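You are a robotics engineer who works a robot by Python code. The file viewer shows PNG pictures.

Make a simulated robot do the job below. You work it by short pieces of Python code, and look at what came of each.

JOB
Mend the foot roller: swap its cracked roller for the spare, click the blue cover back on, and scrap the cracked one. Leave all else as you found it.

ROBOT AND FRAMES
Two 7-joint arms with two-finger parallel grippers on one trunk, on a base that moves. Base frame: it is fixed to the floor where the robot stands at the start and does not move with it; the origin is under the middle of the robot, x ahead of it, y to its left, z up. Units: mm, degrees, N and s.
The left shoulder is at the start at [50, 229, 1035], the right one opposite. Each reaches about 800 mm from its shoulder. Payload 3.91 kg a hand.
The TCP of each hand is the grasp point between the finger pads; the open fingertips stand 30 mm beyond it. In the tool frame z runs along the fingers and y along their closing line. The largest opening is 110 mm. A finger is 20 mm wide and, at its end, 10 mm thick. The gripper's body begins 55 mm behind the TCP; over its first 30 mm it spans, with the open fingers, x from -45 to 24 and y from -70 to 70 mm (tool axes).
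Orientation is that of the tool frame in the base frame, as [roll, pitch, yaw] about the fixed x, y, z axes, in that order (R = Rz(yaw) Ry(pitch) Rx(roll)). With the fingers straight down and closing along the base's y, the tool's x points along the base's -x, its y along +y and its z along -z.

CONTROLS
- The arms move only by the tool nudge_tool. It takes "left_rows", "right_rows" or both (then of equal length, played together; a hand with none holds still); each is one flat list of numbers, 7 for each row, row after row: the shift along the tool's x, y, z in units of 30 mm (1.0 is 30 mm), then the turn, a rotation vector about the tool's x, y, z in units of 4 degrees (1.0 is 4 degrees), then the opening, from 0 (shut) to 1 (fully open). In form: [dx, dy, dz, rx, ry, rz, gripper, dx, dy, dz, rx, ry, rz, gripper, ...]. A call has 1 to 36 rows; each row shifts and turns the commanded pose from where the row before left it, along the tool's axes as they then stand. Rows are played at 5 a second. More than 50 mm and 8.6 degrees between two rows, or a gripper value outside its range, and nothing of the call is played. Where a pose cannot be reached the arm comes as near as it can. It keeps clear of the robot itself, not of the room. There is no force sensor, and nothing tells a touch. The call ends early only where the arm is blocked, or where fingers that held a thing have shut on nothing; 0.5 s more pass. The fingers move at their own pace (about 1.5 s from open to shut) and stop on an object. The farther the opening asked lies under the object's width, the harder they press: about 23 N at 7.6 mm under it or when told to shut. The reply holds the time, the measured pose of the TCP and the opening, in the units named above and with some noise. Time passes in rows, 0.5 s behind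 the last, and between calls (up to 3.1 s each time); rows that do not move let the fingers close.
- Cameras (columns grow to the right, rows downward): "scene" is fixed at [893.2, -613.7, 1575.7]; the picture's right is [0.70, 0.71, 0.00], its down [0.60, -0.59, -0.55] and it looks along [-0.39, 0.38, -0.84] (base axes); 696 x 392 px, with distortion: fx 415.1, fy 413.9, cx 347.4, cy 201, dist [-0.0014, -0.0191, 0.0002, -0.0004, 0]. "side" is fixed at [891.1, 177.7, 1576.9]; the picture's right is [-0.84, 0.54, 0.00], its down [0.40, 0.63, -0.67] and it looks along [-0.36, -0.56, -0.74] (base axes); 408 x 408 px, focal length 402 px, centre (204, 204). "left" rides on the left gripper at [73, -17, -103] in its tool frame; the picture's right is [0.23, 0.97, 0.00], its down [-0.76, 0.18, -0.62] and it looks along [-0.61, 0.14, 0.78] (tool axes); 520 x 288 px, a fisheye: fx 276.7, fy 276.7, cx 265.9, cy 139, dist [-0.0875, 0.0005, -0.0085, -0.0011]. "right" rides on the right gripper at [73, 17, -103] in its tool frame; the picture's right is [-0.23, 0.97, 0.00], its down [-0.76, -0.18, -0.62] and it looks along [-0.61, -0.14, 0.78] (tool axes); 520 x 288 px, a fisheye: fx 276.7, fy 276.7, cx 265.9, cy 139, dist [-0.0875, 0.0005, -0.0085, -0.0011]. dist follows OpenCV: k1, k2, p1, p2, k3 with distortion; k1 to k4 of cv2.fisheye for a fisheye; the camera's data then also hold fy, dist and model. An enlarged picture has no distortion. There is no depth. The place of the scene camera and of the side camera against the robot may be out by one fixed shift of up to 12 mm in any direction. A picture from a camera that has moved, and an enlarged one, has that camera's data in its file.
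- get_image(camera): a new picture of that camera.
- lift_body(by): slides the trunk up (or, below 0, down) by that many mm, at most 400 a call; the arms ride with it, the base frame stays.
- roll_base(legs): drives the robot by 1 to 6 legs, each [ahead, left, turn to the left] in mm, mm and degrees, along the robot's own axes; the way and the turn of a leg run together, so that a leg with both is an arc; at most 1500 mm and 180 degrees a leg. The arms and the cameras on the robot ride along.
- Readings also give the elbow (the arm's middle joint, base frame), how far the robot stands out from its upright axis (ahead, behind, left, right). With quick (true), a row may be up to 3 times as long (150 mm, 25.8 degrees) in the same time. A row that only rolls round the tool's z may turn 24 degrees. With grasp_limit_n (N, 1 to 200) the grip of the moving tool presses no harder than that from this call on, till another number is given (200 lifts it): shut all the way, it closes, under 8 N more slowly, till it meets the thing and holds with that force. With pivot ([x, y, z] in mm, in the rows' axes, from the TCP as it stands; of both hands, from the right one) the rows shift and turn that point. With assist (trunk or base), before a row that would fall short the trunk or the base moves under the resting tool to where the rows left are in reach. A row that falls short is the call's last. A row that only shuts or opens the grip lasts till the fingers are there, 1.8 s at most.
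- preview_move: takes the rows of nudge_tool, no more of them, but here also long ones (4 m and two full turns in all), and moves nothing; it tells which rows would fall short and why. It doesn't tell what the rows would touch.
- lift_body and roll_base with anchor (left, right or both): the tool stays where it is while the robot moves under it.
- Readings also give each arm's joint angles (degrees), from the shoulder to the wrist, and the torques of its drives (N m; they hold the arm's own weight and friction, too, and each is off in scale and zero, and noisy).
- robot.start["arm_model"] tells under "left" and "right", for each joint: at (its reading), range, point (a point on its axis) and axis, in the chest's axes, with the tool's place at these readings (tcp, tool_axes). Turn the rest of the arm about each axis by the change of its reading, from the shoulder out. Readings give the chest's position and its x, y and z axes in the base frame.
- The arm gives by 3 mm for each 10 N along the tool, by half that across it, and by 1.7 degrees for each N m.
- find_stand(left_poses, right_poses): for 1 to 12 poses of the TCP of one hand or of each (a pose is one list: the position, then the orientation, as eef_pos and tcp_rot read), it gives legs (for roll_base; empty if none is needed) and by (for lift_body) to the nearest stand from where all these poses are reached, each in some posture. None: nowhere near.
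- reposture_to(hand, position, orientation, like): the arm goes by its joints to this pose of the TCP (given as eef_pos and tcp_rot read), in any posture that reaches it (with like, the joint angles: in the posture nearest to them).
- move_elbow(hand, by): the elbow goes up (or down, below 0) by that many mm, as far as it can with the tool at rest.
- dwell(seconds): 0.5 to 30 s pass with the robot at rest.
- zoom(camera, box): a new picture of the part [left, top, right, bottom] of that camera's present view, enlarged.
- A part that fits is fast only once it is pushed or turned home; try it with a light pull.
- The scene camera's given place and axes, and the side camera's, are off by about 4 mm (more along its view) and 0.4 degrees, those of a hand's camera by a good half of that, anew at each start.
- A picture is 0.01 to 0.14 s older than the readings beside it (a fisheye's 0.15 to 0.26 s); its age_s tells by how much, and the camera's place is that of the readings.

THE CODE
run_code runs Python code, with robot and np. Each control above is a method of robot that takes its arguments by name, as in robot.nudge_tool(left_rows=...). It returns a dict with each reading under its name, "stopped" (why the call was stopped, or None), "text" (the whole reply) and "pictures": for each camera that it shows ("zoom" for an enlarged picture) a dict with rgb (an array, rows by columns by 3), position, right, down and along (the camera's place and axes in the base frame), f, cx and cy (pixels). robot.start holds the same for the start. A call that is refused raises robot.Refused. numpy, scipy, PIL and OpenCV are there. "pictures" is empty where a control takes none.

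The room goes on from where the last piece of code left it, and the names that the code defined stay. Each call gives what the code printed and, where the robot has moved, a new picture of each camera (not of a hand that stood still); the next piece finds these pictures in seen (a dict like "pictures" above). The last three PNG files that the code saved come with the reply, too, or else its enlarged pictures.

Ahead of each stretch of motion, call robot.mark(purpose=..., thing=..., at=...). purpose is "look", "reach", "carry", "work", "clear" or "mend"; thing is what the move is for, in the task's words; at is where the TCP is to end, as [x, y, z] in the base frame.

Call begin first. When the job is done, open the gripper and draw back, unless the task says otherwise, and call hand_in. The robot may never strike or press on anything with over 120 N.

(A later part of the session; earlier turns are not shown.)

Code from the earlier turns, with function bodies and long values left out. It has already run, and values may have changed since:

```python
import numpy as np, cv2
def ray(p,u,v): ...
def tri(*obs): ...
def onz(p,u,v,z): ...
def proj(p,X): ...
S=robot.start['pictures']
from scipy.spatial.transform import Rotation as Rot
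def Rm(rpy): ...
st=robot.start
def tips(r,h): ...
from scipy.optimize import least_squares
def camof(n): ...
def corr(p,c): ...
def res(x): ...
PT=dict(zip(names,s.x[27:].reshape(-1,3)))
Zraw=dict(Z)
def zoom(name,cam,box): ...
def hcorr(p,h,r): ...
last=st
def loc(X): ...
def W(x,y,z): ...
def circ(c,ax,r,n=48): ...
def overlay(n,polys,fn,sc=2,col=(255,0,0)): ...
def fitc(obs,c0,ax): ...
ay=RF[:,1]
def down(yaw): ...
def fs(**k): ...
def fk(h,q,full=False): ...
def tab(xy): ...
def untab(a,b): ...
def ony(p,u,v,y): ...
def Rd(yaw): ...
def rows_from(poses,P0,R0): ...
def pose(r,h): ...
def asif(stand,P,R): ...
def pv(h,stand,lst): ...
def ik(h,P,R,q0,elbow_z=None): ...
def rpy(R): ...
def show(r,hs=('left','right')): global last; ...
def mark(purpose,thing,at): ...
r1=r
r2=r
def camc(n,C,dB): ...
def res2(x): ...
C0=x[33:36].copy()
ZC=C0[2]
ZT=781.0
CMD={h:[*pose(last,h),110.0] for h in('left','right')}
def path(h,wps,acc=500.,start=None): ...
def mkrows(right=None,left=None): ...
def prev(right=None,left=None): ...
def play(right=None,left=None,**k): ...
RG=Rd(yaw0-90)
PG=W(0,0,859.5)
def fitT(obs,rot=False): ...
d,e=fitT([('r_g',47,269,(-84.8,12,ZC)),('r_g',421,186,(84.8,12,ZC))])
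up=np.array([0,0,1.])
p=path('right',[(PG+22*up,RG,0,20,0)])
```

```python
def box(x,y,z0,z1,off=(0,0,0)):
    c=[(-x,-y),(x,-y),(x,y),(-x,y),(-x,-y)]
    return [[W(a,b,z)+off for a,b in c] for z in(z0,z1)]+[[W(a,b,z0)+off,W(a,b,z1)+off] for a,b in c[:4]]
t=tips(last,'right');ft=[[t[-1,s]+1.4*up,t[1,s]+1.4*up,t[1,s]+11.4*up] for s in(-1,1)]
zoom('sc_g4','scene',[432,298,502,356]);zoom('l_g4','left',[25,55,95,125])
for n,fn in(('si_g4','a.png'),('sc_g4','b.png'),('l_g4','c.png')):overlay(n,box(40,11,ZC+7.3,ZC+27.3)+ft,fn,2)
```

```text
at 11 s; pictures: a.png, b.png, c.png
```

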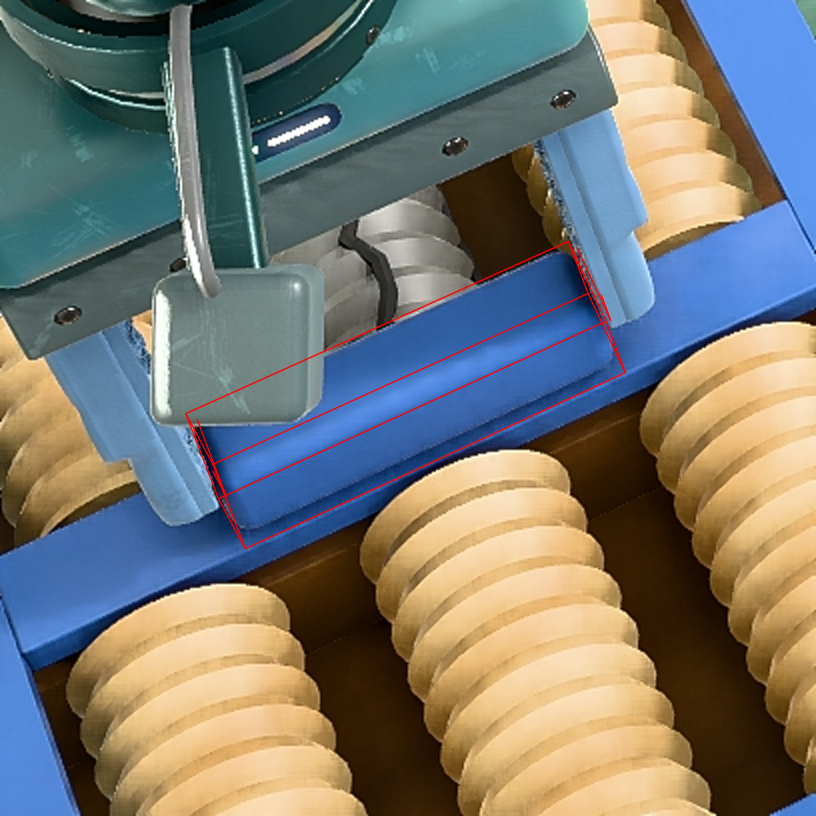

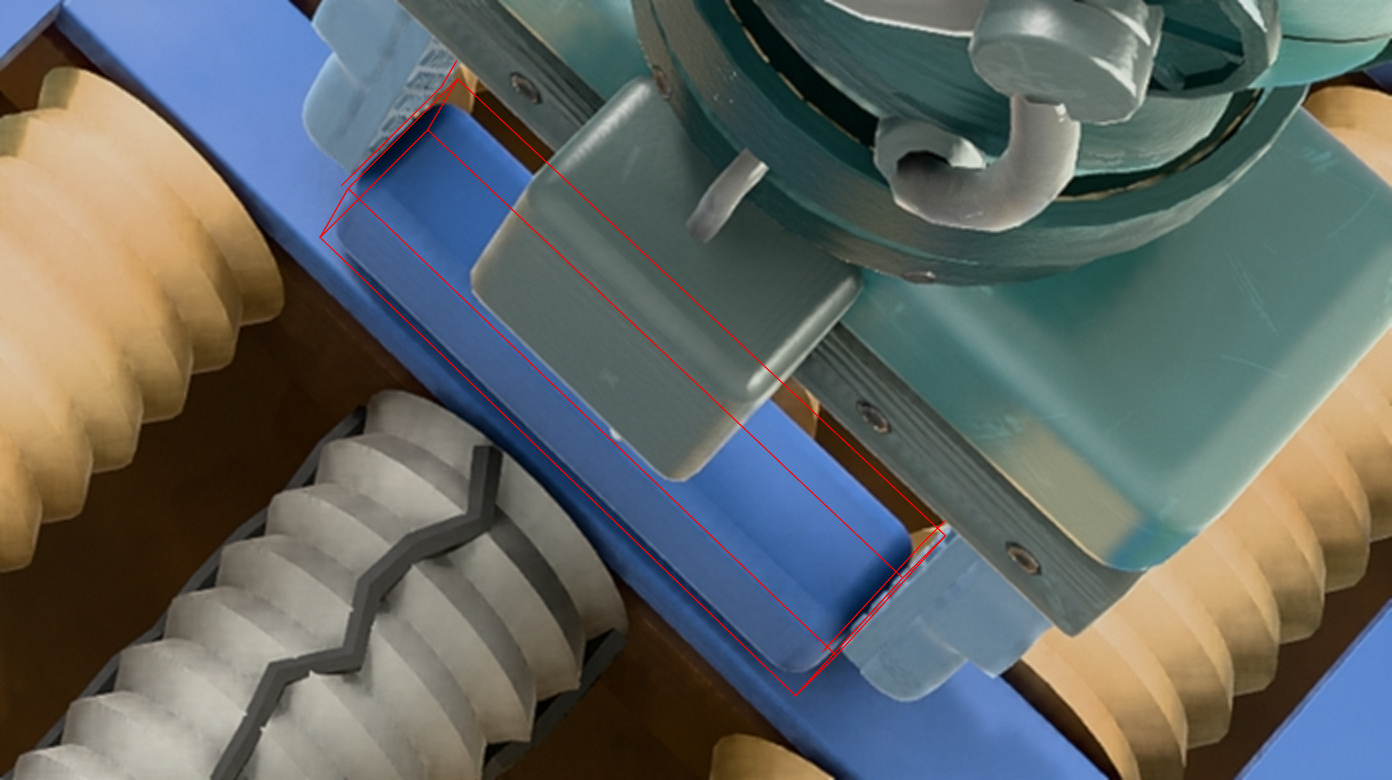

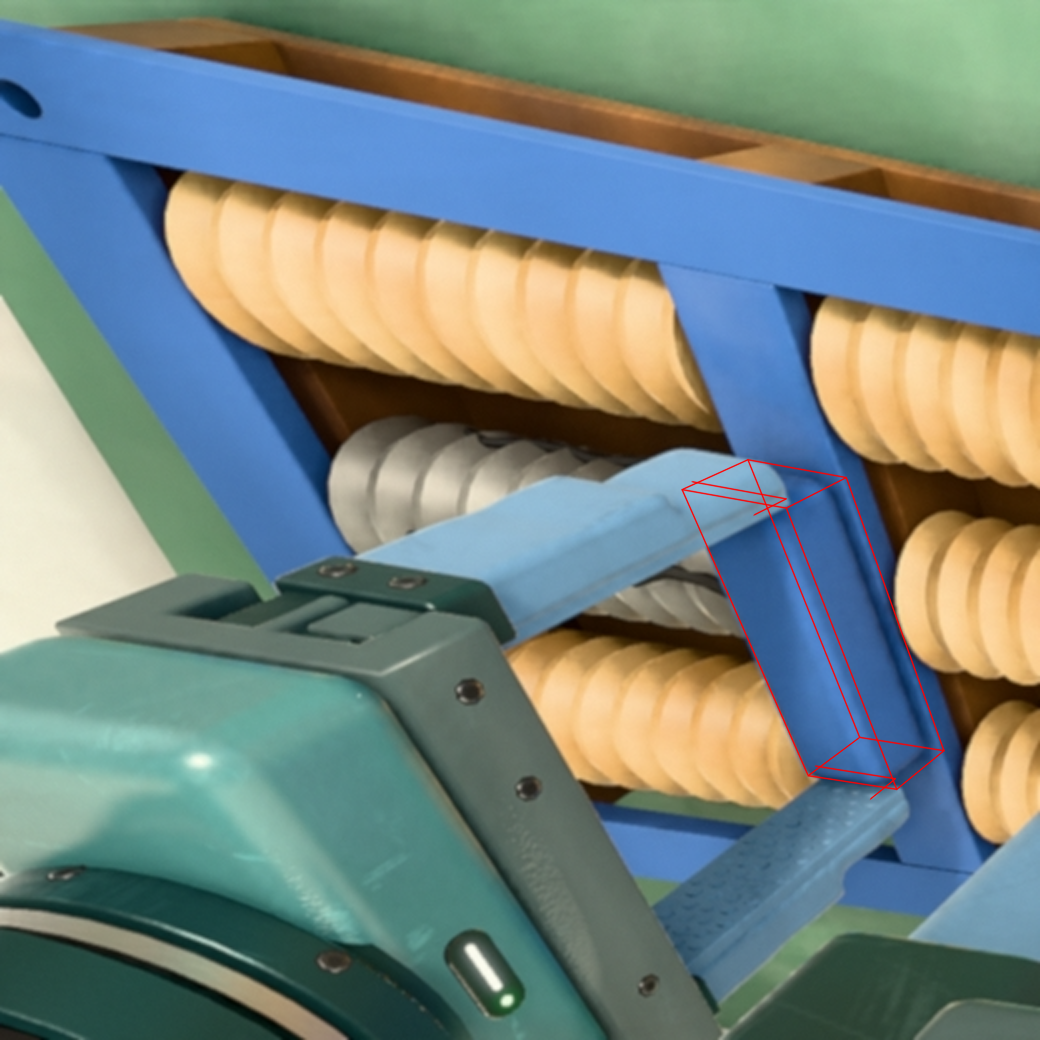

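```python
zoom('si_k3','side',[30,335,90,395]);zoom('sc_k3','scene',[345,320,425,380]);zoom('sc_k4','scene',[510,295,580,345])
```

```text
at 11 s; pictures: 089_zoom.png, 090_zoom.png, 091_zoom.png
```

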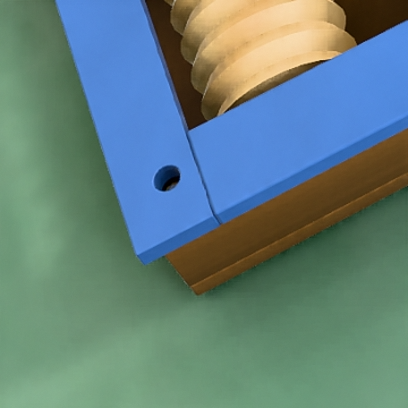

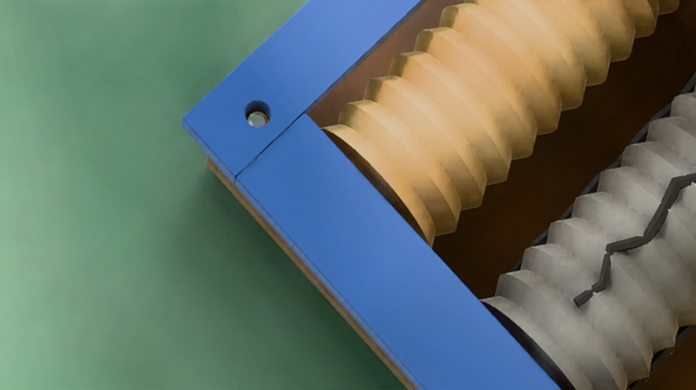

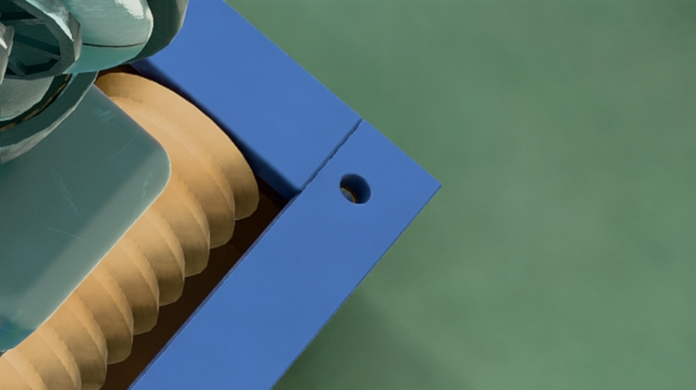

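```python
P1=PG+18*up
mark('mend','blue cover',P1)
r=play([(PG+20*up,RG,0),(P1,RG,0),(P1,RG,86)])
zoom('si_k4','side',[30,335,90,395]);zoom('si_g5','side',[0,210,180,390]);zoom('r_g5','right',[120,20,440,200])
```

```text
t 12.1 stopped None base [301.8, -10.4, -4.1] chest [299.3, -10.7, 1034.8]
right [876.7, -321.5, 877.4] [-179.8, -0.1, 87.3] gap 85.6 
  q [86.3, 31.5, -75.2, 57.5, 80.5, -99.3, 113.3] 
  tq [11.49, 1.58, 6.22, 0.96, -0.06, 0.03, -0.03] elbow [594.5, -409.5, 1025.1]
  meas-cmd [-2.2  0.6 -0.1] [ 0.11  0.2  -0.22]
at 12 s; pictures: scene, right, side, 093_zoom.png, 094_zoom.png, 095_zoom.png
```

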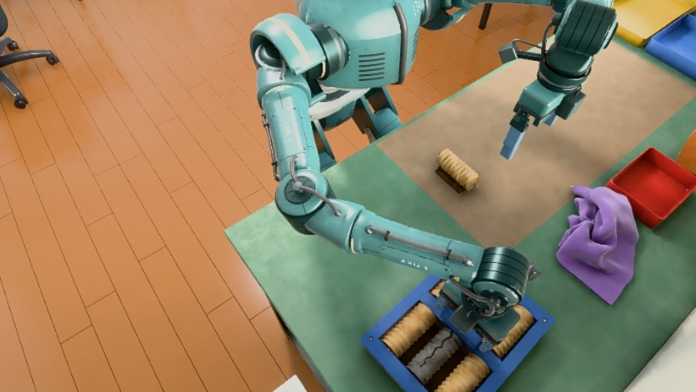

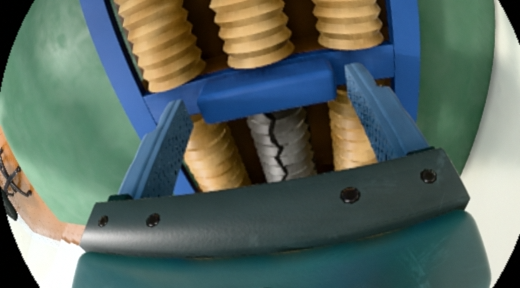

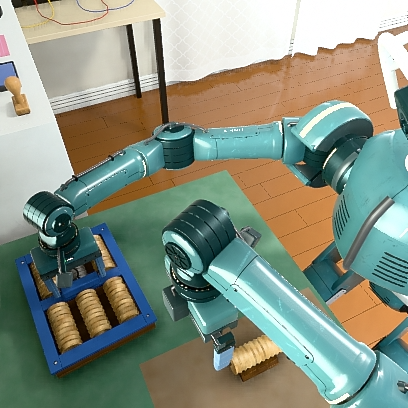

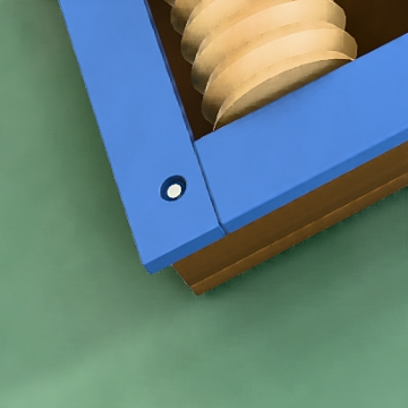

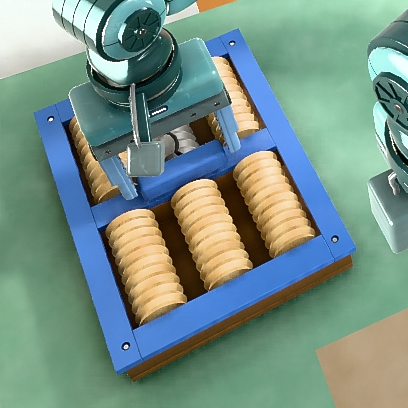

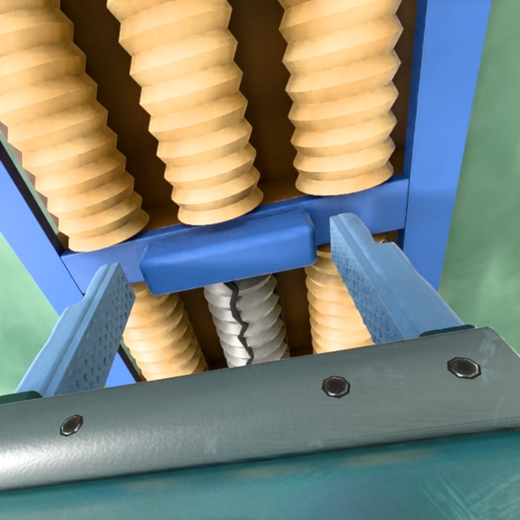

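```python
def sync(h,k=0.7):
    P,R=pose(last,h);CMD[h][0]=CMD[h][0]+k*(P-CMD[h][0])
sync('right')
PG=W(0.3,-0.4,857.8)
p=path('right',[(PG,RG,86,50,0)])+[(PG,RG,86),(PG,RG,0)]
mark('mend','blue cover',PG);r=play(p);rgrip=r
zoom('r_g6','right',[120,20,440,200])
p=path('right',[(PG+11*up,RG,0,10,0)])
mark('work','blue cover',PG+11*up);r=play(p)
zoom('si_k5','side',[30,335,90,395]);zoom('r_g7','right',[120,20,440,200])
```

```text
t 13.9 stopped None base [301.8, -10.4, -4.1] chest [299.3, -10.7, 1034.9]
right [879.7, -323.1, 857.9] [-179.8, 0.0, 87.5] gap 79.5 
  q [85.6, 31.7, -77.7, 57.3, 81.5, -96.5, 113.2] 
  tq [11.63, 1.14, 6.08, 0.52, -0.16, 0.05, 0.0] elbow [591.0, -409.7, 1019.5]
  meas-cmd [ 0.5 -0.6  0.1] [ 0.01  0.2  -0.02]
t 15.4 stopped None base [301.8, -10.4, -4.1] chest [297.7, -10.6, 1036.0]
right [880.9, -322.5, 868.9] [-179.7, 0.0, 87.5] gap 79.5 
  q [86.5, 31.2, -77.4, 56.6, 81.6, -97.6, 112.9] 
  tq [12.47, 0.4, 6.56, 0.19, -0.12, -0.05, -0.04] elbow [596.2, -407.4, 1023.5]
  meas-cmd [1.7 0.  0.1] [ 0.01  0.3  -0.02]
at 15 s; pictures: scene, right, side, 098_zoom.png, 100_zoom.png, 101_zoom.png
```

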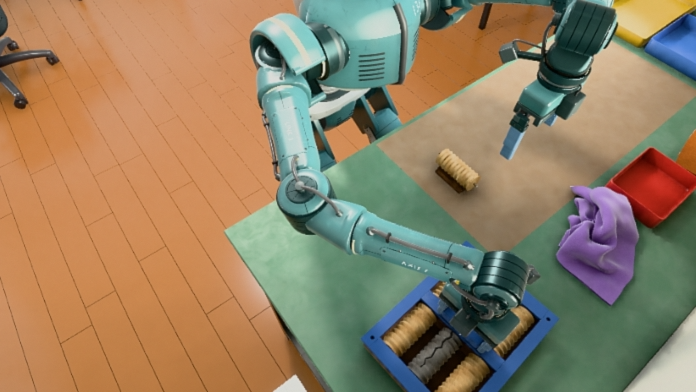

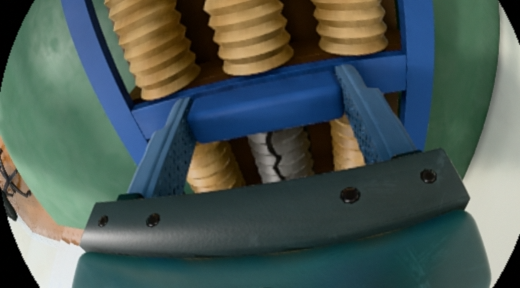

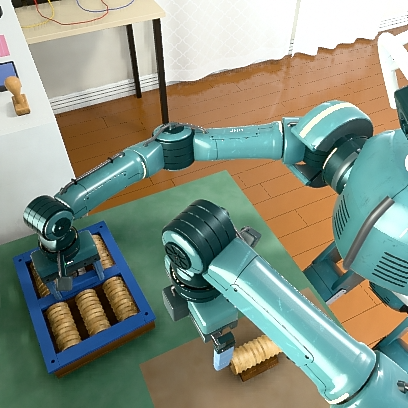

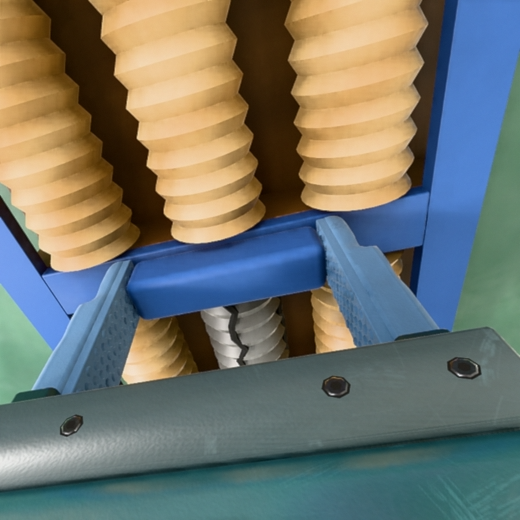

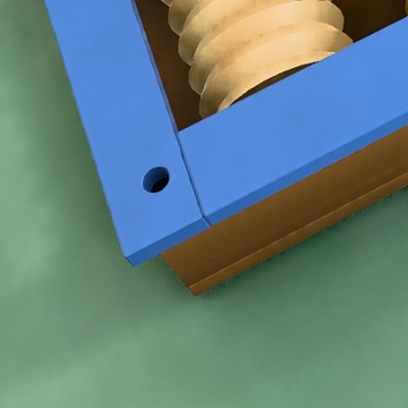

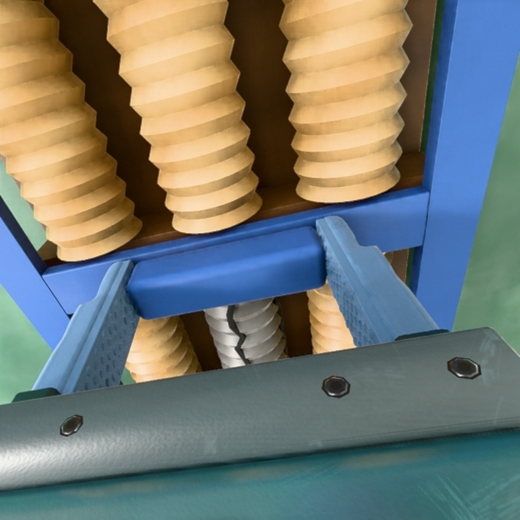

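```python
sync('right')
PD=np.array([634.,-325.,818.5]);Pn=CMD['right'][0]
p=path('right',[([Pn[0],Pn[1],902],RG,0,90,18),([PD[0],PD[1],902],RG,0,200,22),(PD+12*up,RG,0,120,0),(PD,RG,0,25,0)])
if prev(p):
    mark('carry','blue cover',PD);r=play(p)
    zoom('sc_o','scene',[350,232,570,392]);zoom('si_o','side',[0,210,180,390]);zoom('l_o','left',[20,10,175,165])
```

```text
14 rows: every row is in reach
t 18.5 stopped None base [301.8, -10.4, -4.1] chest [299.2, -12.7, 1032.2]
right [633.5, -324.0, 819.0] [-179.7, 0.0, 87.5] gap 79.5 
  q [75.4, 71.7, -78.4, 125.6, 85.2, -90.9, 141.9] 
  tq [6.27, 2.82, 7.13, 0.23, 0.0, 0.04, -0.04] elbow [425.1, -536.4, 1007.3]
  meas-cmd [-0.5  1.   0.5] [ 0.01  0.3  -0.02]
at 19 s; pictures: scene, right, side, 105_zoom.png, 106_zoom.png, 107_zoom.png
```

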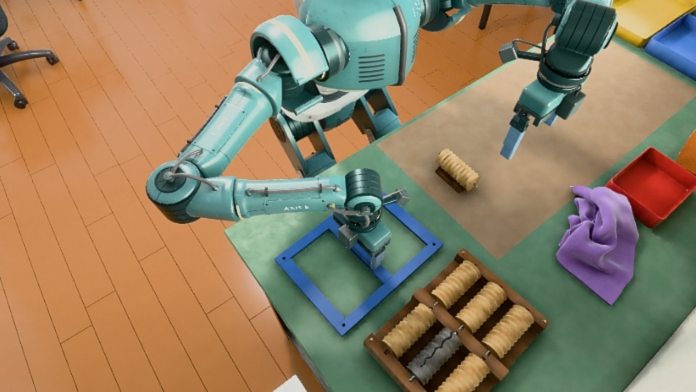

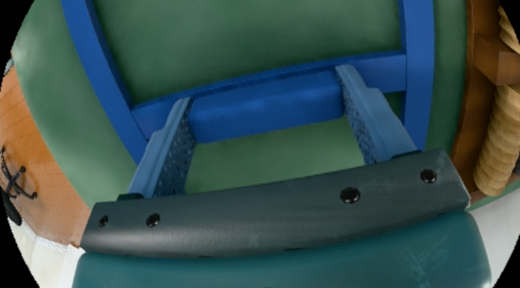

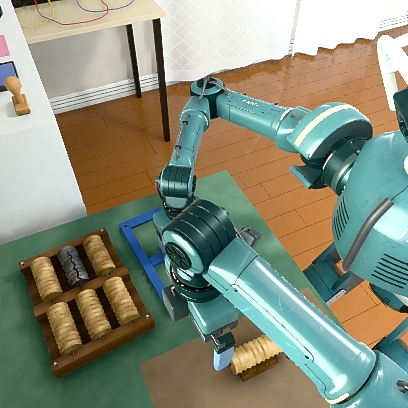

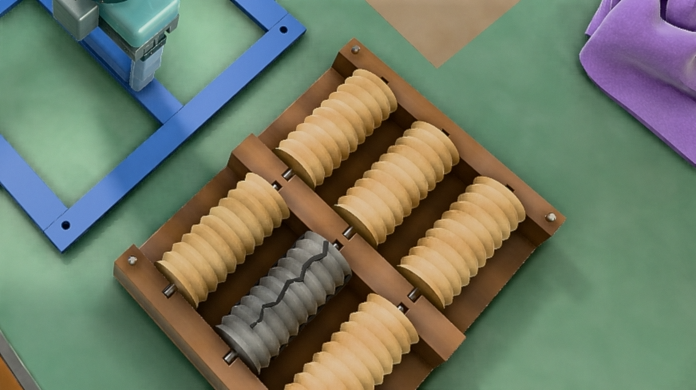

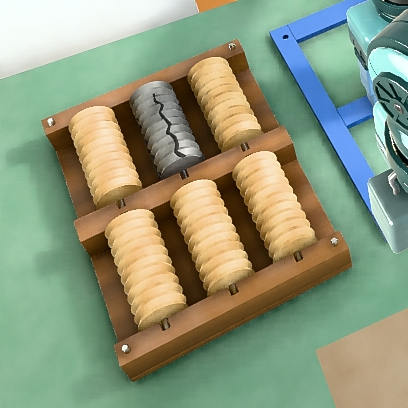

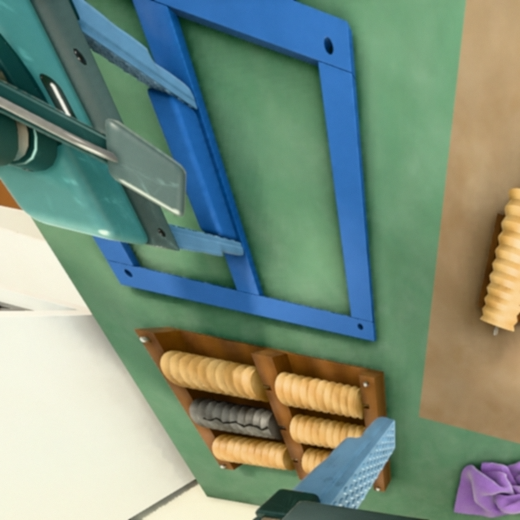

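```python
rcovdown=r
zoom('sc_s','scene',[385,315,485,385]);zoom('si_s','side',[42,236,106,300]);zoom('sc_cv','scene',[300,285,400,350])
```

```text
at 19 s; pictures: 109_zoom.png, 110_zoom.png, 111_zoom.png
```

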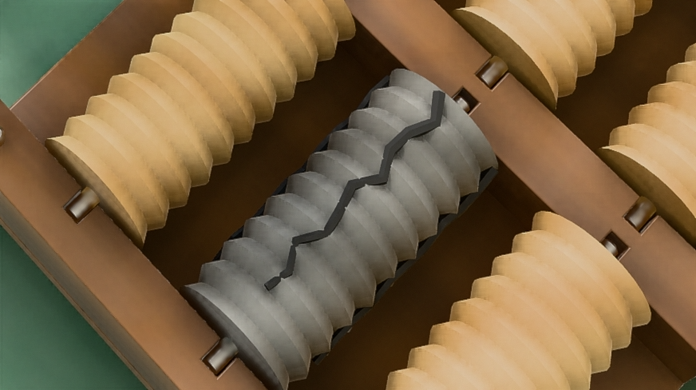

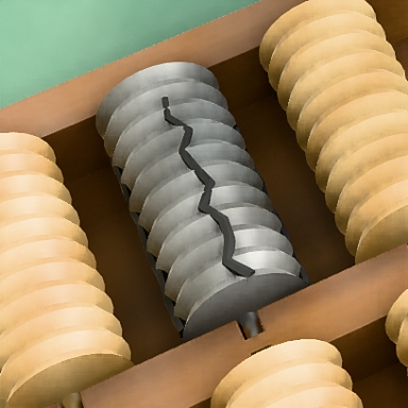

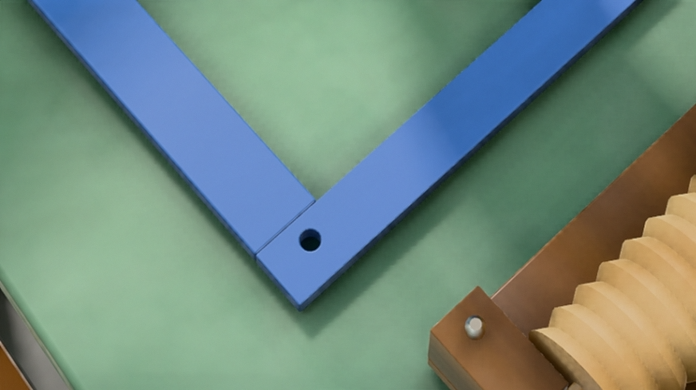

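```python
for nm,a,b in[('NL',('sc_o',355.5,48),('si_o',334,240)),('FL',('sc_o',551.5,216),('si_o',125.5,347)),('NR',('sc_cv',475,324),('si_o',231.5,44.5))]:
    X,e=tri(a,b);print(nm,loc(X),e)
for nm,a,b in[('wall NR',('sc_cv',479,286),('si_o',244,52)),('wall NL',('sc_o',355,38),('si_o',347,245)),('mid near',('sc_o',251,133),('si_o',294,142))]:
    X,e=tri(a,b);print(nm,loc(X),e)
ZW=ZC-7
for uv in[(202,360),(217,378),(462,87),(480,102),(475,76),(491,92),(63,207),(77,224),(610,231),(628,248)]:print(uv,loc(onz('sc_s',*uv,ZW)))
for uv in[(235,320),(254,311),(245,341),(265,332)]:print(uv,loc(onz('si_s',*uv,ZW)))
print('cover hole',tri(('sc_cv',310,239.5),('si_o',285.5,36.5),('l_o',128.5,273)))
polys=[circ(W(x+0.7,y,814.5),ay,22) for x in(-60.5,0,60.5) for y in(-114.5,-14.5)]+[circ(W(0.7,y,814.5),ay,3) for y in(-124,-5)]
overlay('sc_s',polys,'a.png',2);overlay('si_s',polys,'b.png',2)
```

```text
NL [-92.5 126.4 827. ] [0.2, 0.2]
FL [ 93.7 126.2 826.6] [0.2, 0.2]
NR [ -92.4 -127.3  827. ] [0.4, 0.4]
wall NR [-100.8 -117.2  819.9] [0.3, 0.3]
wall NL [-100.   135.1  823.9] [0.6, 0.6]
mid near [-102.    11.   820.2] [0.4, 0.4]
(202, 360) [  -2.8 -126.4  821.6]
(217, 378) [   3.7 -126.9  821.6]
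(462, 87) [ -3.1  -3.9 821.6]
(480, 102) [  3.8  -3.3 821.6]
(475, 76) [ -2.6   1.9 821.6]
(491, 92) [  4.1   1.8 821.6]
(63, 207) [ -63.  -126.2  821.6]
(77, 224) [ -56.4 -126.6  821.6]
(610, 231) [ 56.7  -4.4 821.6]
(628, 248) [ 63.6  -4.3 821.6]
(235, 320) [  4.6 -11.6 821.6]
(254, 311) [ -2.  -11.7 821.6]
(245, 341) [  4.3  -2.3 821.6]
(265, 332) [ -2.5  -2.2 821.6]
cover hole (array([ 720.9, -455.2,  791.6]), [0.2, 1.8, 1.9])
at 19 s; pictures: a.png, b.png
```

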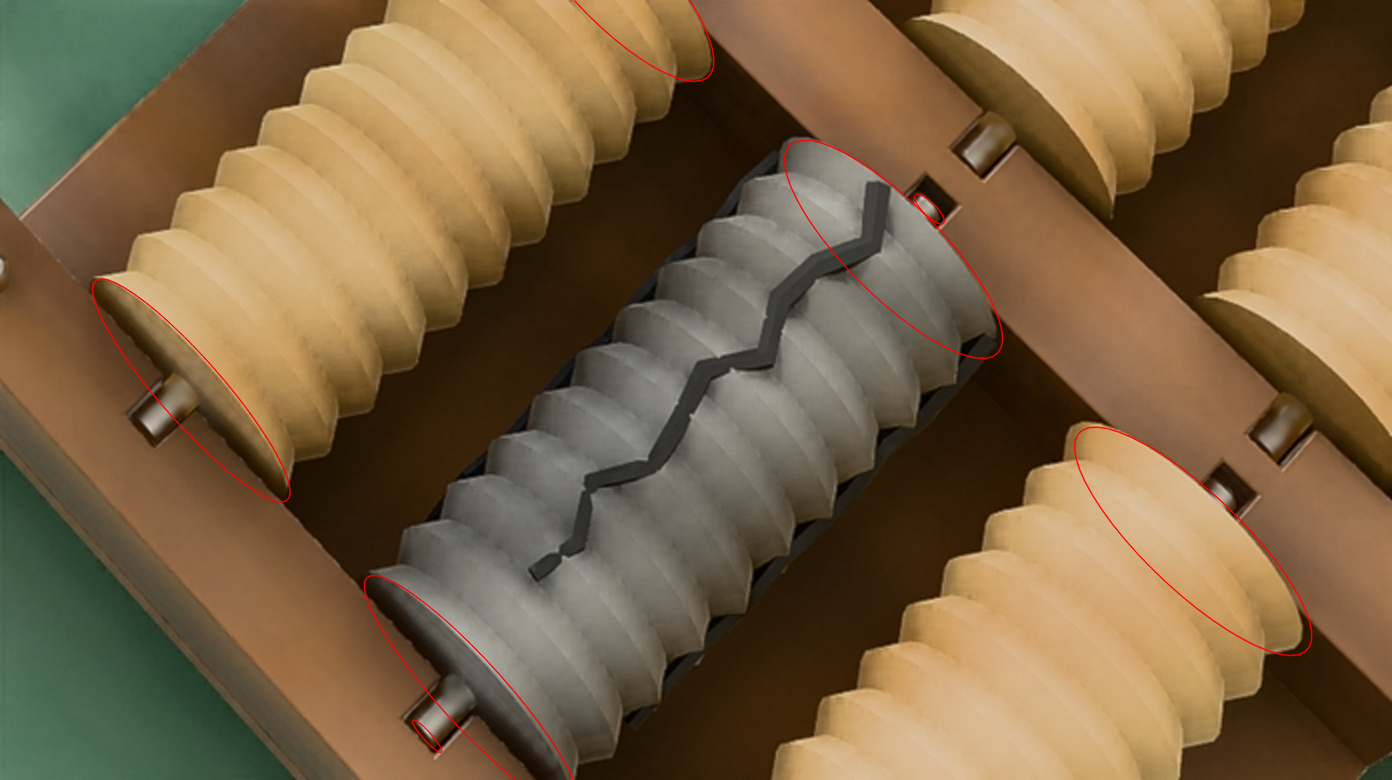

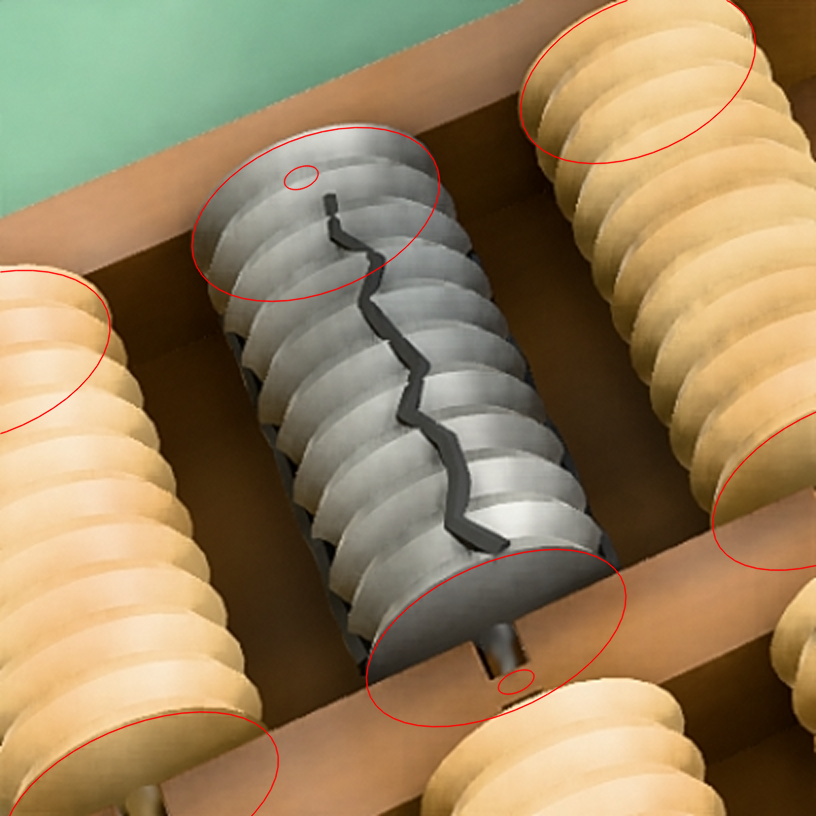

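```python
print('cover hole',tri(('sc_cv',310,239.5),('si_o',285.5,36.5)))
sync('right')
PD2=CMD['right'][0]-0.8*up
mark('carry','blue cover',PD2)
r=play([(PD2,RG,0),(PD2,RG,90)]);rcovdown=r
PK=W(0.6,-65,834)
p=path('right',[(PD2+32*up,RG,90,120,0),([PD2[0],PD2[1],895],RG,88,150,25),([PK[0],PK[1],895],RG,51,220,20),(PK+28*up,RG,51,80,0)])
if prev(p):
    mark('reach','cracked roller',PK+28*up);r=play(p)
    zoom('sc_k','scene',[385,305,505,392]);zoom('si_k','side',[25,220,115,310]);zoom('r_k','right',[160,0,380,170])
```

```text
cover hole (array([ 721. , -454.9,  789.5]), [0.4, 0.4])
t 19.2 stopped None base [301.8, -10.4, -4.1] chest [299.0, -12.6, 1032.3]
right [633.9, -324.1, 818.5] [180.0, 0.0, 87.4] gap 89.7 
  q [75.3, 71.7, -78.4, 125.6, 84.9, -90.7, 141.8] 
  tq [5.22, 3.69, 5.99, 0.06, -0.01, 0.01, -0.04] elbow [425.1, -536.4, 1007.3]
  meas-cmd [0.2 0.2 0.4] [ 0.    0.   -0.12]
11 rows: every row is in reach
t 21.8 stopped None base [301.8, -10.4, -4.1] chest [297.3, -10.6, 1034.7]
right [875.1, -389.8, 861.6] [-180.0, -0.2, 87.3] gap 52.2 
  q [85.0, 36.2, -74.7, 53.0, 79.6, -97.3, 104.2] 
  tq [11.13, 1.78, 5.88, 0.78, -0.08, 0.08, 0.01] elbow [579.5, -431.3, 1017.0]
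  meas-cmd [-1.6 -2.7 -0.4] [ 0.2  -0.01 -0.22]
at 22 s; pictures: scene, right, side, 115_zoom.png, 116_zoom.png, 117_zoom.png
```

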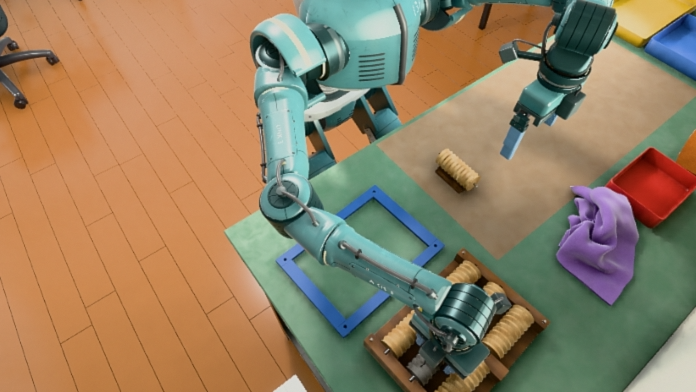

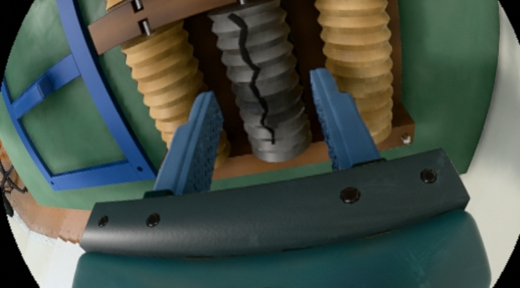

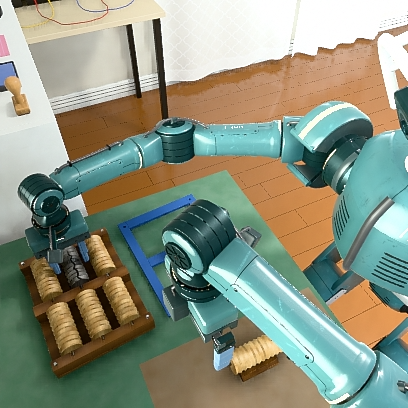

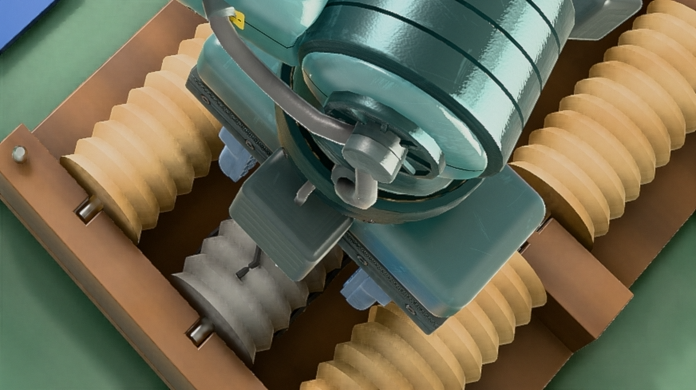

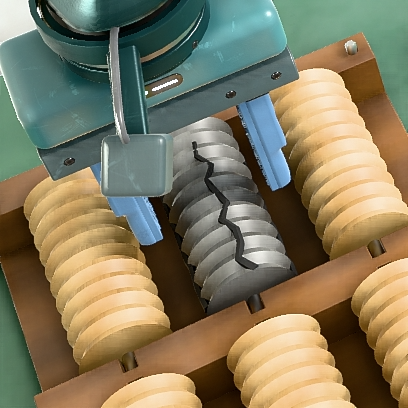

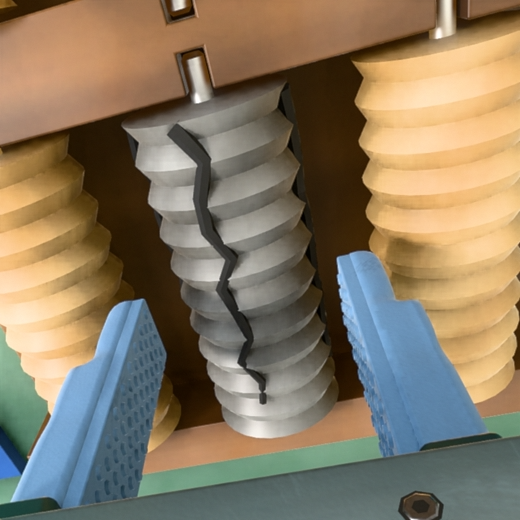

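```python
def tips2(r,h):
    P,R=pose(r,h);g=r[h+'_finger_gap']/2+0.8
    return {(sx,sy):P+R@np.array([9.8*sx,sy*g,28.6]) for sx in(-1,1) for sy in(-1,1)}
for n in('si_k','sc_k','r_k'):print(n,{k:proj(n,v).round(0).tolist() for k,v in tips2(last,'right').items()})
print(loc(last['right_eef_pos']))
print(loc(onz('si_k',163,238,833)),loc(onz('si_k',272,191,833)))
for z in(820.5,817.5):print([loc(onz('r_k',*uv,z)) for uv in[(177,53),(204,45),(167,25),(196,17)]])
```

```text
si_k {(-1, -1): [260.0, 157.0], (-1, 1): [152.0, 203.0], (1, -1): [273.0, 186.0], (1, 1): [164.0, 234.0]}
sc_k {(-1, -1): [230.0, 187.0], (-1, 1): [335.0, 296.0], (1, -1): [264.0, 152.0], (1, 1): [369.0, 260.0]}
r_k {(-1, -1): [168.0, 362.0], (-1, 1): [348.0, 328.0], (1, -1): [146.0, 306.0], (1, 1): [340.0, 265.0]}
[ -0.9 -67.8 861.6]
[ 27.  -55.7 833. ] [-26.5 -55.1 833. ]
[array([ -2.7,  -3.9, 820.5]), array([  3.7,  -3.8, 820.5]), array([ -3.3,   1.6, 820.5]), array([  3.4,   1.5, 820.5])]
[array([ -3.1,  -4.1, 817.5]), array([  3.4,  -4.1, 817.5]), array([ -3.7,   1.5, 817.5]), array([  3.1,   1.4, 817.5])]
at 22 s; pictures: none, as the robot has not moved
```

```python
def camframe(p): return np.array([p['right'],p['down'],p['along']]).T
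OFF={}
for h in('left','right'):
    P,R=pose(st,h);OFF[h]=(R.T@(S[h]['position']-P),R.T@camframe(S[h]));print(h,OFF[h][0].round(1))
def tcp_from(p,h):
    R=camframe(p)@OFF[h][1].T;return p['position']-R@OFF[h][0],R
print('reply',last['right_eef_pos'],[tcp_from(v,k)[0].round(1) for k,v in last['pictures'].items() if k=='right'])
for i in range(3):
    g=robot.get_image(camera='right');P,R=tcp_from(g['pictures']['right'],'right');print(P.round(1),np.round(rpy(R),2),list(g.keys()),g['pictures']['right']['age_s'])
print(Zraw['r_k']['position'],g['pictures']['right']['position'])
```

```text
left [  72.6  -17.3 -102.1]
right [  72.5   16.  -103.7]
reply [875.1, -389.8, 861.6] []
[ 875.1 -388.   860.2] [179.89  -0.24  87.33] ['stopped', 'text', 'taken', 'pictures'] 0.246
[ 875.1 -388.   860.2] [179.89  -0.24  87.33] ['stopped', 'text', 'taken', 'pictures'] 0.246
[ 875.1 -388.   860.2] [179.89  -0.24  87.33] ['stopped', 'text', 'taken', 'pictures'] 0.246
[ 894.2 -316.7  964.2] [ 894.2 -316.7  964.2]
at 22 s; pictures: none, as the robot has not moved
```

```python
hist=[('r_f1',[314.4,-362.9,1030.7],[179.9,0,-180]),('r_side',r1['right_eef_pos'],r1['right_tcp_rot']),('r_h3',r2['right_eef_pos'],r2['right_tcp_rot']),
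('r_g',[878.8,-321.8,861.1],[-179.8,-0.1,87.3]),('r_g2',[878.6,-321.7,861.0],[-179.8,-0.1,87.3]),('r_g3',[877.8,-322.6,881.8],[-179.8,-0.1,87.3]),('r_g5',[876.7,-321.5,877.4],[-179.8,-0.1,87.3]),
('r_g6',[879.7,-323.1,857.9],[-179.8,0,87.5]),('r_g7',[880.9,-322.5,868.9],[-179.7,0,87.5]),('r_k',last['right_eef_pos'],last['right_tcp_rot'])]
offs=[]
for n,P,a in hist:
    o=Rm(a).T@(Zraw[n]['position']-P);offs.append(o);print(n,o.round(1),(Zraw[n]['position']-Rm(a)@[73,17,-103]).round(1),P)
print(np.mean(offs,0).round(2),np.std(offs,0).round(2))
```

```text
r_f1 [  72.5   16.  -103.7] [ 314.9 -363.9 1031.4] [314.4, -362.9, 1030.7]
r_side [  73.1   17.4 -102.9] [ 598.6 -271.1  944.8] [598.2, -271.3, 944.9]
r_h3 [  74.8   16.1 -103.8] [ 873.5 -322.7  945.8] [874.3, -324.6, 945.0]
r_g [  73.    16.6 -102.9] [ 878.4 -321.8  861. ] [878.8, -321.8, 861.1]
r_g2 [  72.9   16.8 -102.9] [ 878.4 -321.8  860.9] [878.6, -321.7, 861.0]
r_g3 [  73.3   15.9 -103. ] [ 876.7 -322.2  881.8] [877.8, -322.6, 881.8]
r_g5 [  73.1   18.7 -103.5] [ 878.4 -321.5  877.9] [876.7, -321.5, 877.4]
r_g6 [  73.5   17.3 -103.1] [ 880.1 -322.6  858. ] [879.7, -323.1, 857.9]
r_g7 [  74.5   16.7 -102.5] [ 880.7 -321.   868.4] [880.9, -322.5, 868.9]
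r_k [  74.3   15.6 -102.3] [ 873.8 -388.5  860.9] [875.1, -389.8, 861.6]
[  73.5    16.74 -103.07] [0.74 0.88 0.45]
at 22 s; pictures: none, as the robot has not moved
```

```python
sync('right',0.75)
p=path('right',[(PK+20*up,RG,51,40,3),(PK,RG,51,40,0)])+[(PK,RG,51),(PK,RG,0)]
mark('reach','cracked roller',PK);r=play(p);rk=r
zoom('sc_k2','scene',[385,305,505,392]);zoom('si_k6','side',[25,220,115,310]);zoom('r_k2','right',[160,0,380,170])
```

```text
t 24.0 stopped None base [301.8, -10.4, -4.1] chest [297.3, -10.6, 1035.2]
right [876.4, -387.4, 834.3] [-179.8, -0.2, 87.5] gap 42.0 
  q [83.0, 35.7, -76.7, 52.3, 80.2, -93.9, 104.1] 
  tq [11.32, 1.52, 6.01, 0.67, -0.08, 0.18, -0.07] elbow [581.6, -427.5, 1005.6]
  meas-cmd [-0.3 -0.3  0.3] [ 0.21  0.19 -0.02]
at 24 s; pictures: scene, right, side, 123_zoom.png, 124_zoom.png, 125_zoom.png
```

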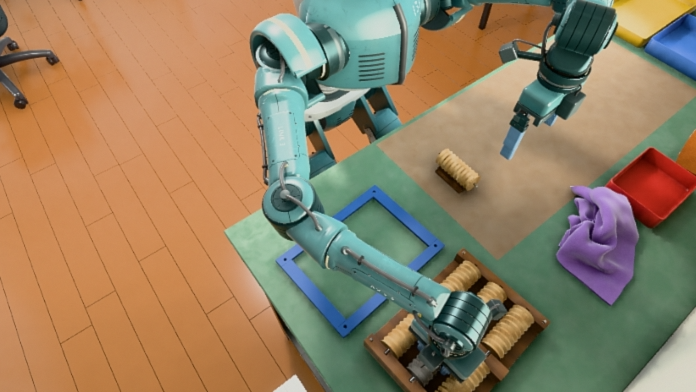

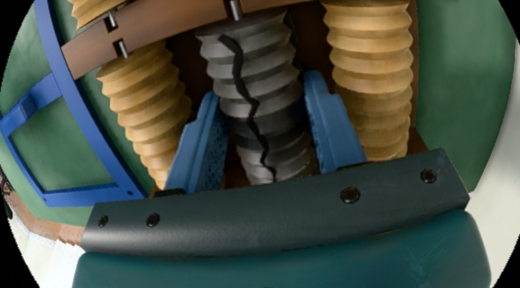

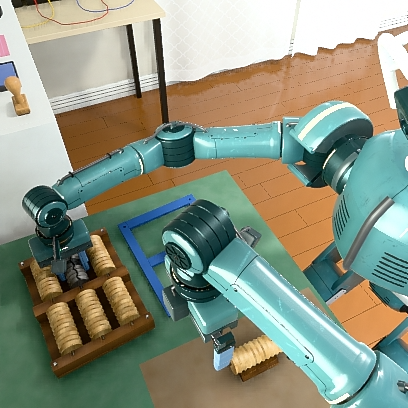

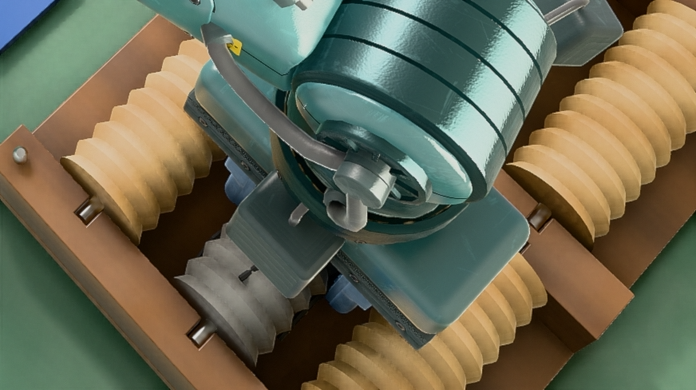

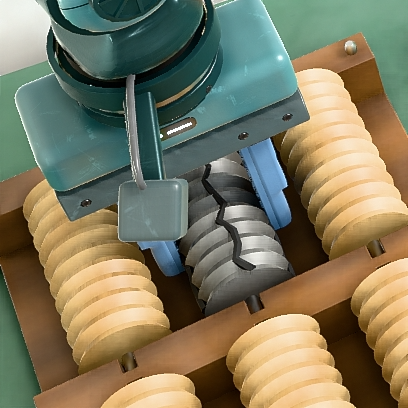

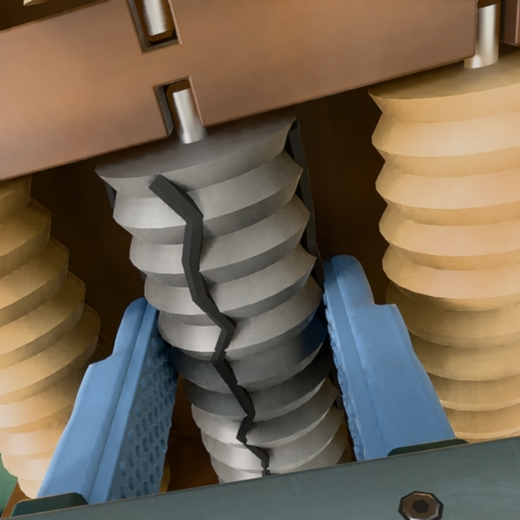

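```python
PS=(PT['spfar']+PT['spnear'])/2;d=PT['spfar']-PT['spnear'];yawS=np.degrees(np.arctan2(d[1],d[0]));RS=Rd(yawS);print(PS,yawS)
PKd=np.array([645.,-118.,821.8])
p=path('right',[(PK+12*up,RG,0,25,0),(PK+40*up,RG,0,100,0),([PK[0],PK[1],912],RG,0,140,22),([PKd[0],PKd[1],900],RS,0,230,28),(PKd+12*up,RS,0,130,0),(PKd,RS,0,25,0)])
p+=[p[-1]]
CMD['left']=[*pose(last,'left'),110.]
pl=path('left',[([665,190,1005],RS,110,200,0)])
if prev(p,pl):
    mark('carry','cracked roller',PKd);r=play(p,pl)
    zoom('sc_d','scene',[370,140,510,230]);zoom('si_d','side',[190,280,300,390]);zoom('r_d','right',[160,0,380,170])
```

```text
[651.86471608 -22.25948189 811.43323586] -7.306150985217367
23 rows: every row is in reach
t 28.7 stopped None base [301.8, -10.4, -4.1] chest [297.4, -10.6, 1034.8]
right [646.1, -117.2, 822.4] [-180.0, -0.1, 172.5] gap 42.0 
  q [80.2, 32.2, -84.0, 119.8, 83.2, -94.7, 90.3] 
  tq [8.52, 0.7, 7.49, 0.52, -0.08, 0.06, 0.01] elbow [590.3, -414.4, 987.2]
left [665.2, 188.5, 1005.3] [180.0, 0.2, 172.8] gap 109.9 
  q [112.4, 57.8, -83.3, 119.9, -66.4, 105.6, -116.8] 
  tq [7.91, -0.36, 5.1, -0.85, -0.06, 0.01, 0.02] elbow [552.4, 451.1, 1105.8]
  meas-cmd [1.1 0.8 0.6] [ 0.01  0.1  -0.19]
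  meas-cmd [ 0.2 -1.5  0.3] [-0.03 -0.2   0.11]
at 29 s; pictures: scene, right, left, side, 129_zoom.png, 130_zoom.png, 131_zoom.png
```

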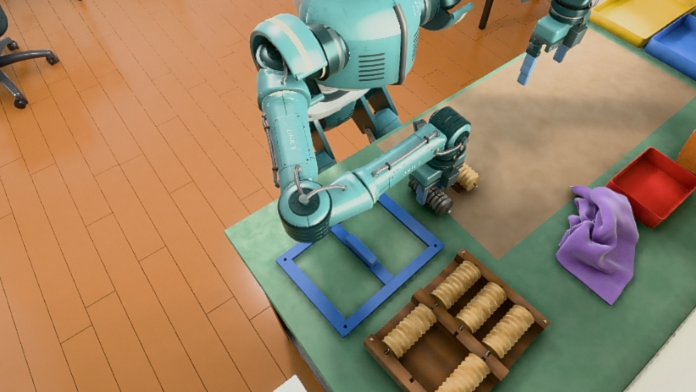

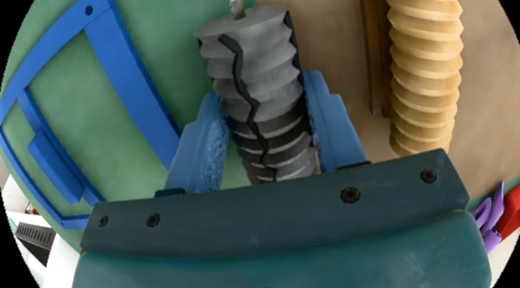

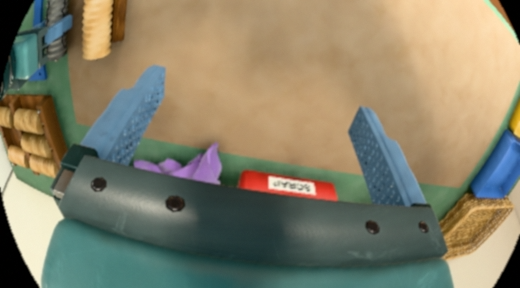

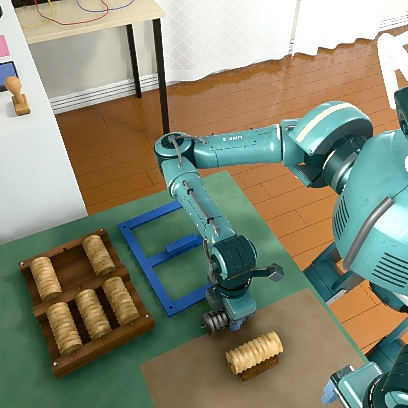

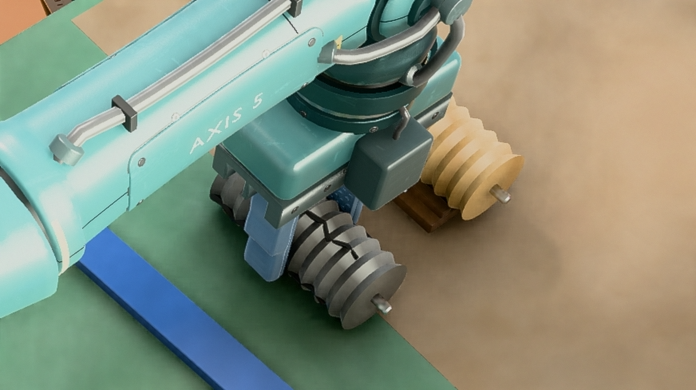

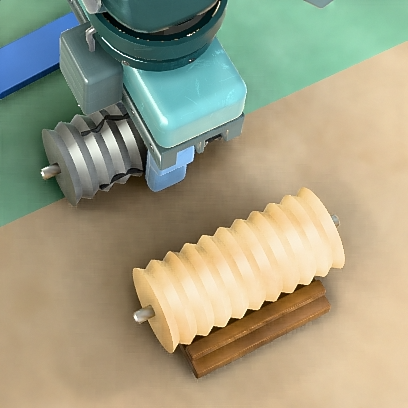

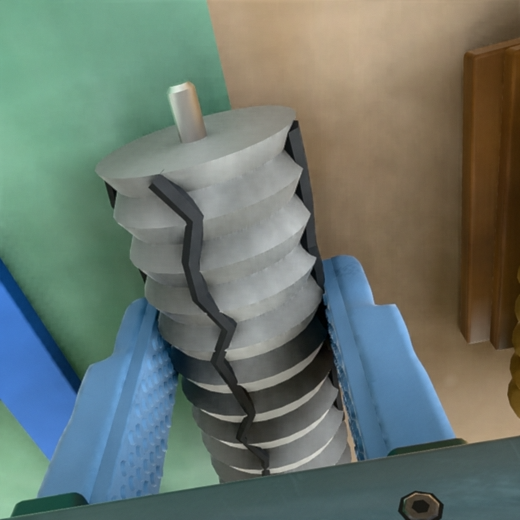

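```python
Xc,e=tri(('sc_d',386,308),('si_d',44,174));print(Xc,e,tri(('sc_d',506,197),('si_d',137,317)))
dz=float(np.clip(Xc[2]-(ZT+21.3),0,2))+0.4;print(dz)
P=CMD['right'][0]-dz*up
mark('carry','cracked roller',P)
r=play([(P,RS,0),(P,RS,0),(P,RS,62),(P,RS,62)]);rkd=r
zoom('sc_d2','scene',[370,140,510,230]);zoom('si_d2','side',[190,280,300,390]);zoom('r_d2','right',[160,0,380,170])
```

```text
[ 707.  -122.3  804.1] [0.4, 0.4] (array([710.5, -29.4, 812.6]), [0.1, 0.1])
2.200000000000068
t 29.8 stopped None base [301.8, -10.4, -4.1] chest [297.3, -10.6, 1034.8]
right [647.4, -116.6, 820.4] [-180.0, 0.0, 172.5] gap 62.0 
  q [80.0, 32.2, -84.2, 119.8, 82.9, -94.6, 90.1] 
  tq [8.4, 0.12, 6.93, 0.41, 0.0, 0.0, -0.03] elbow [589.8, -407.9, 986.2]
  meas-cmd [2.4 1.4 0.8] [-0.    0.   -0.19]
at 30 s; pictures: scene, right, side, 134_zoom.png, 135_zoom.png, 136_zoom.png
```

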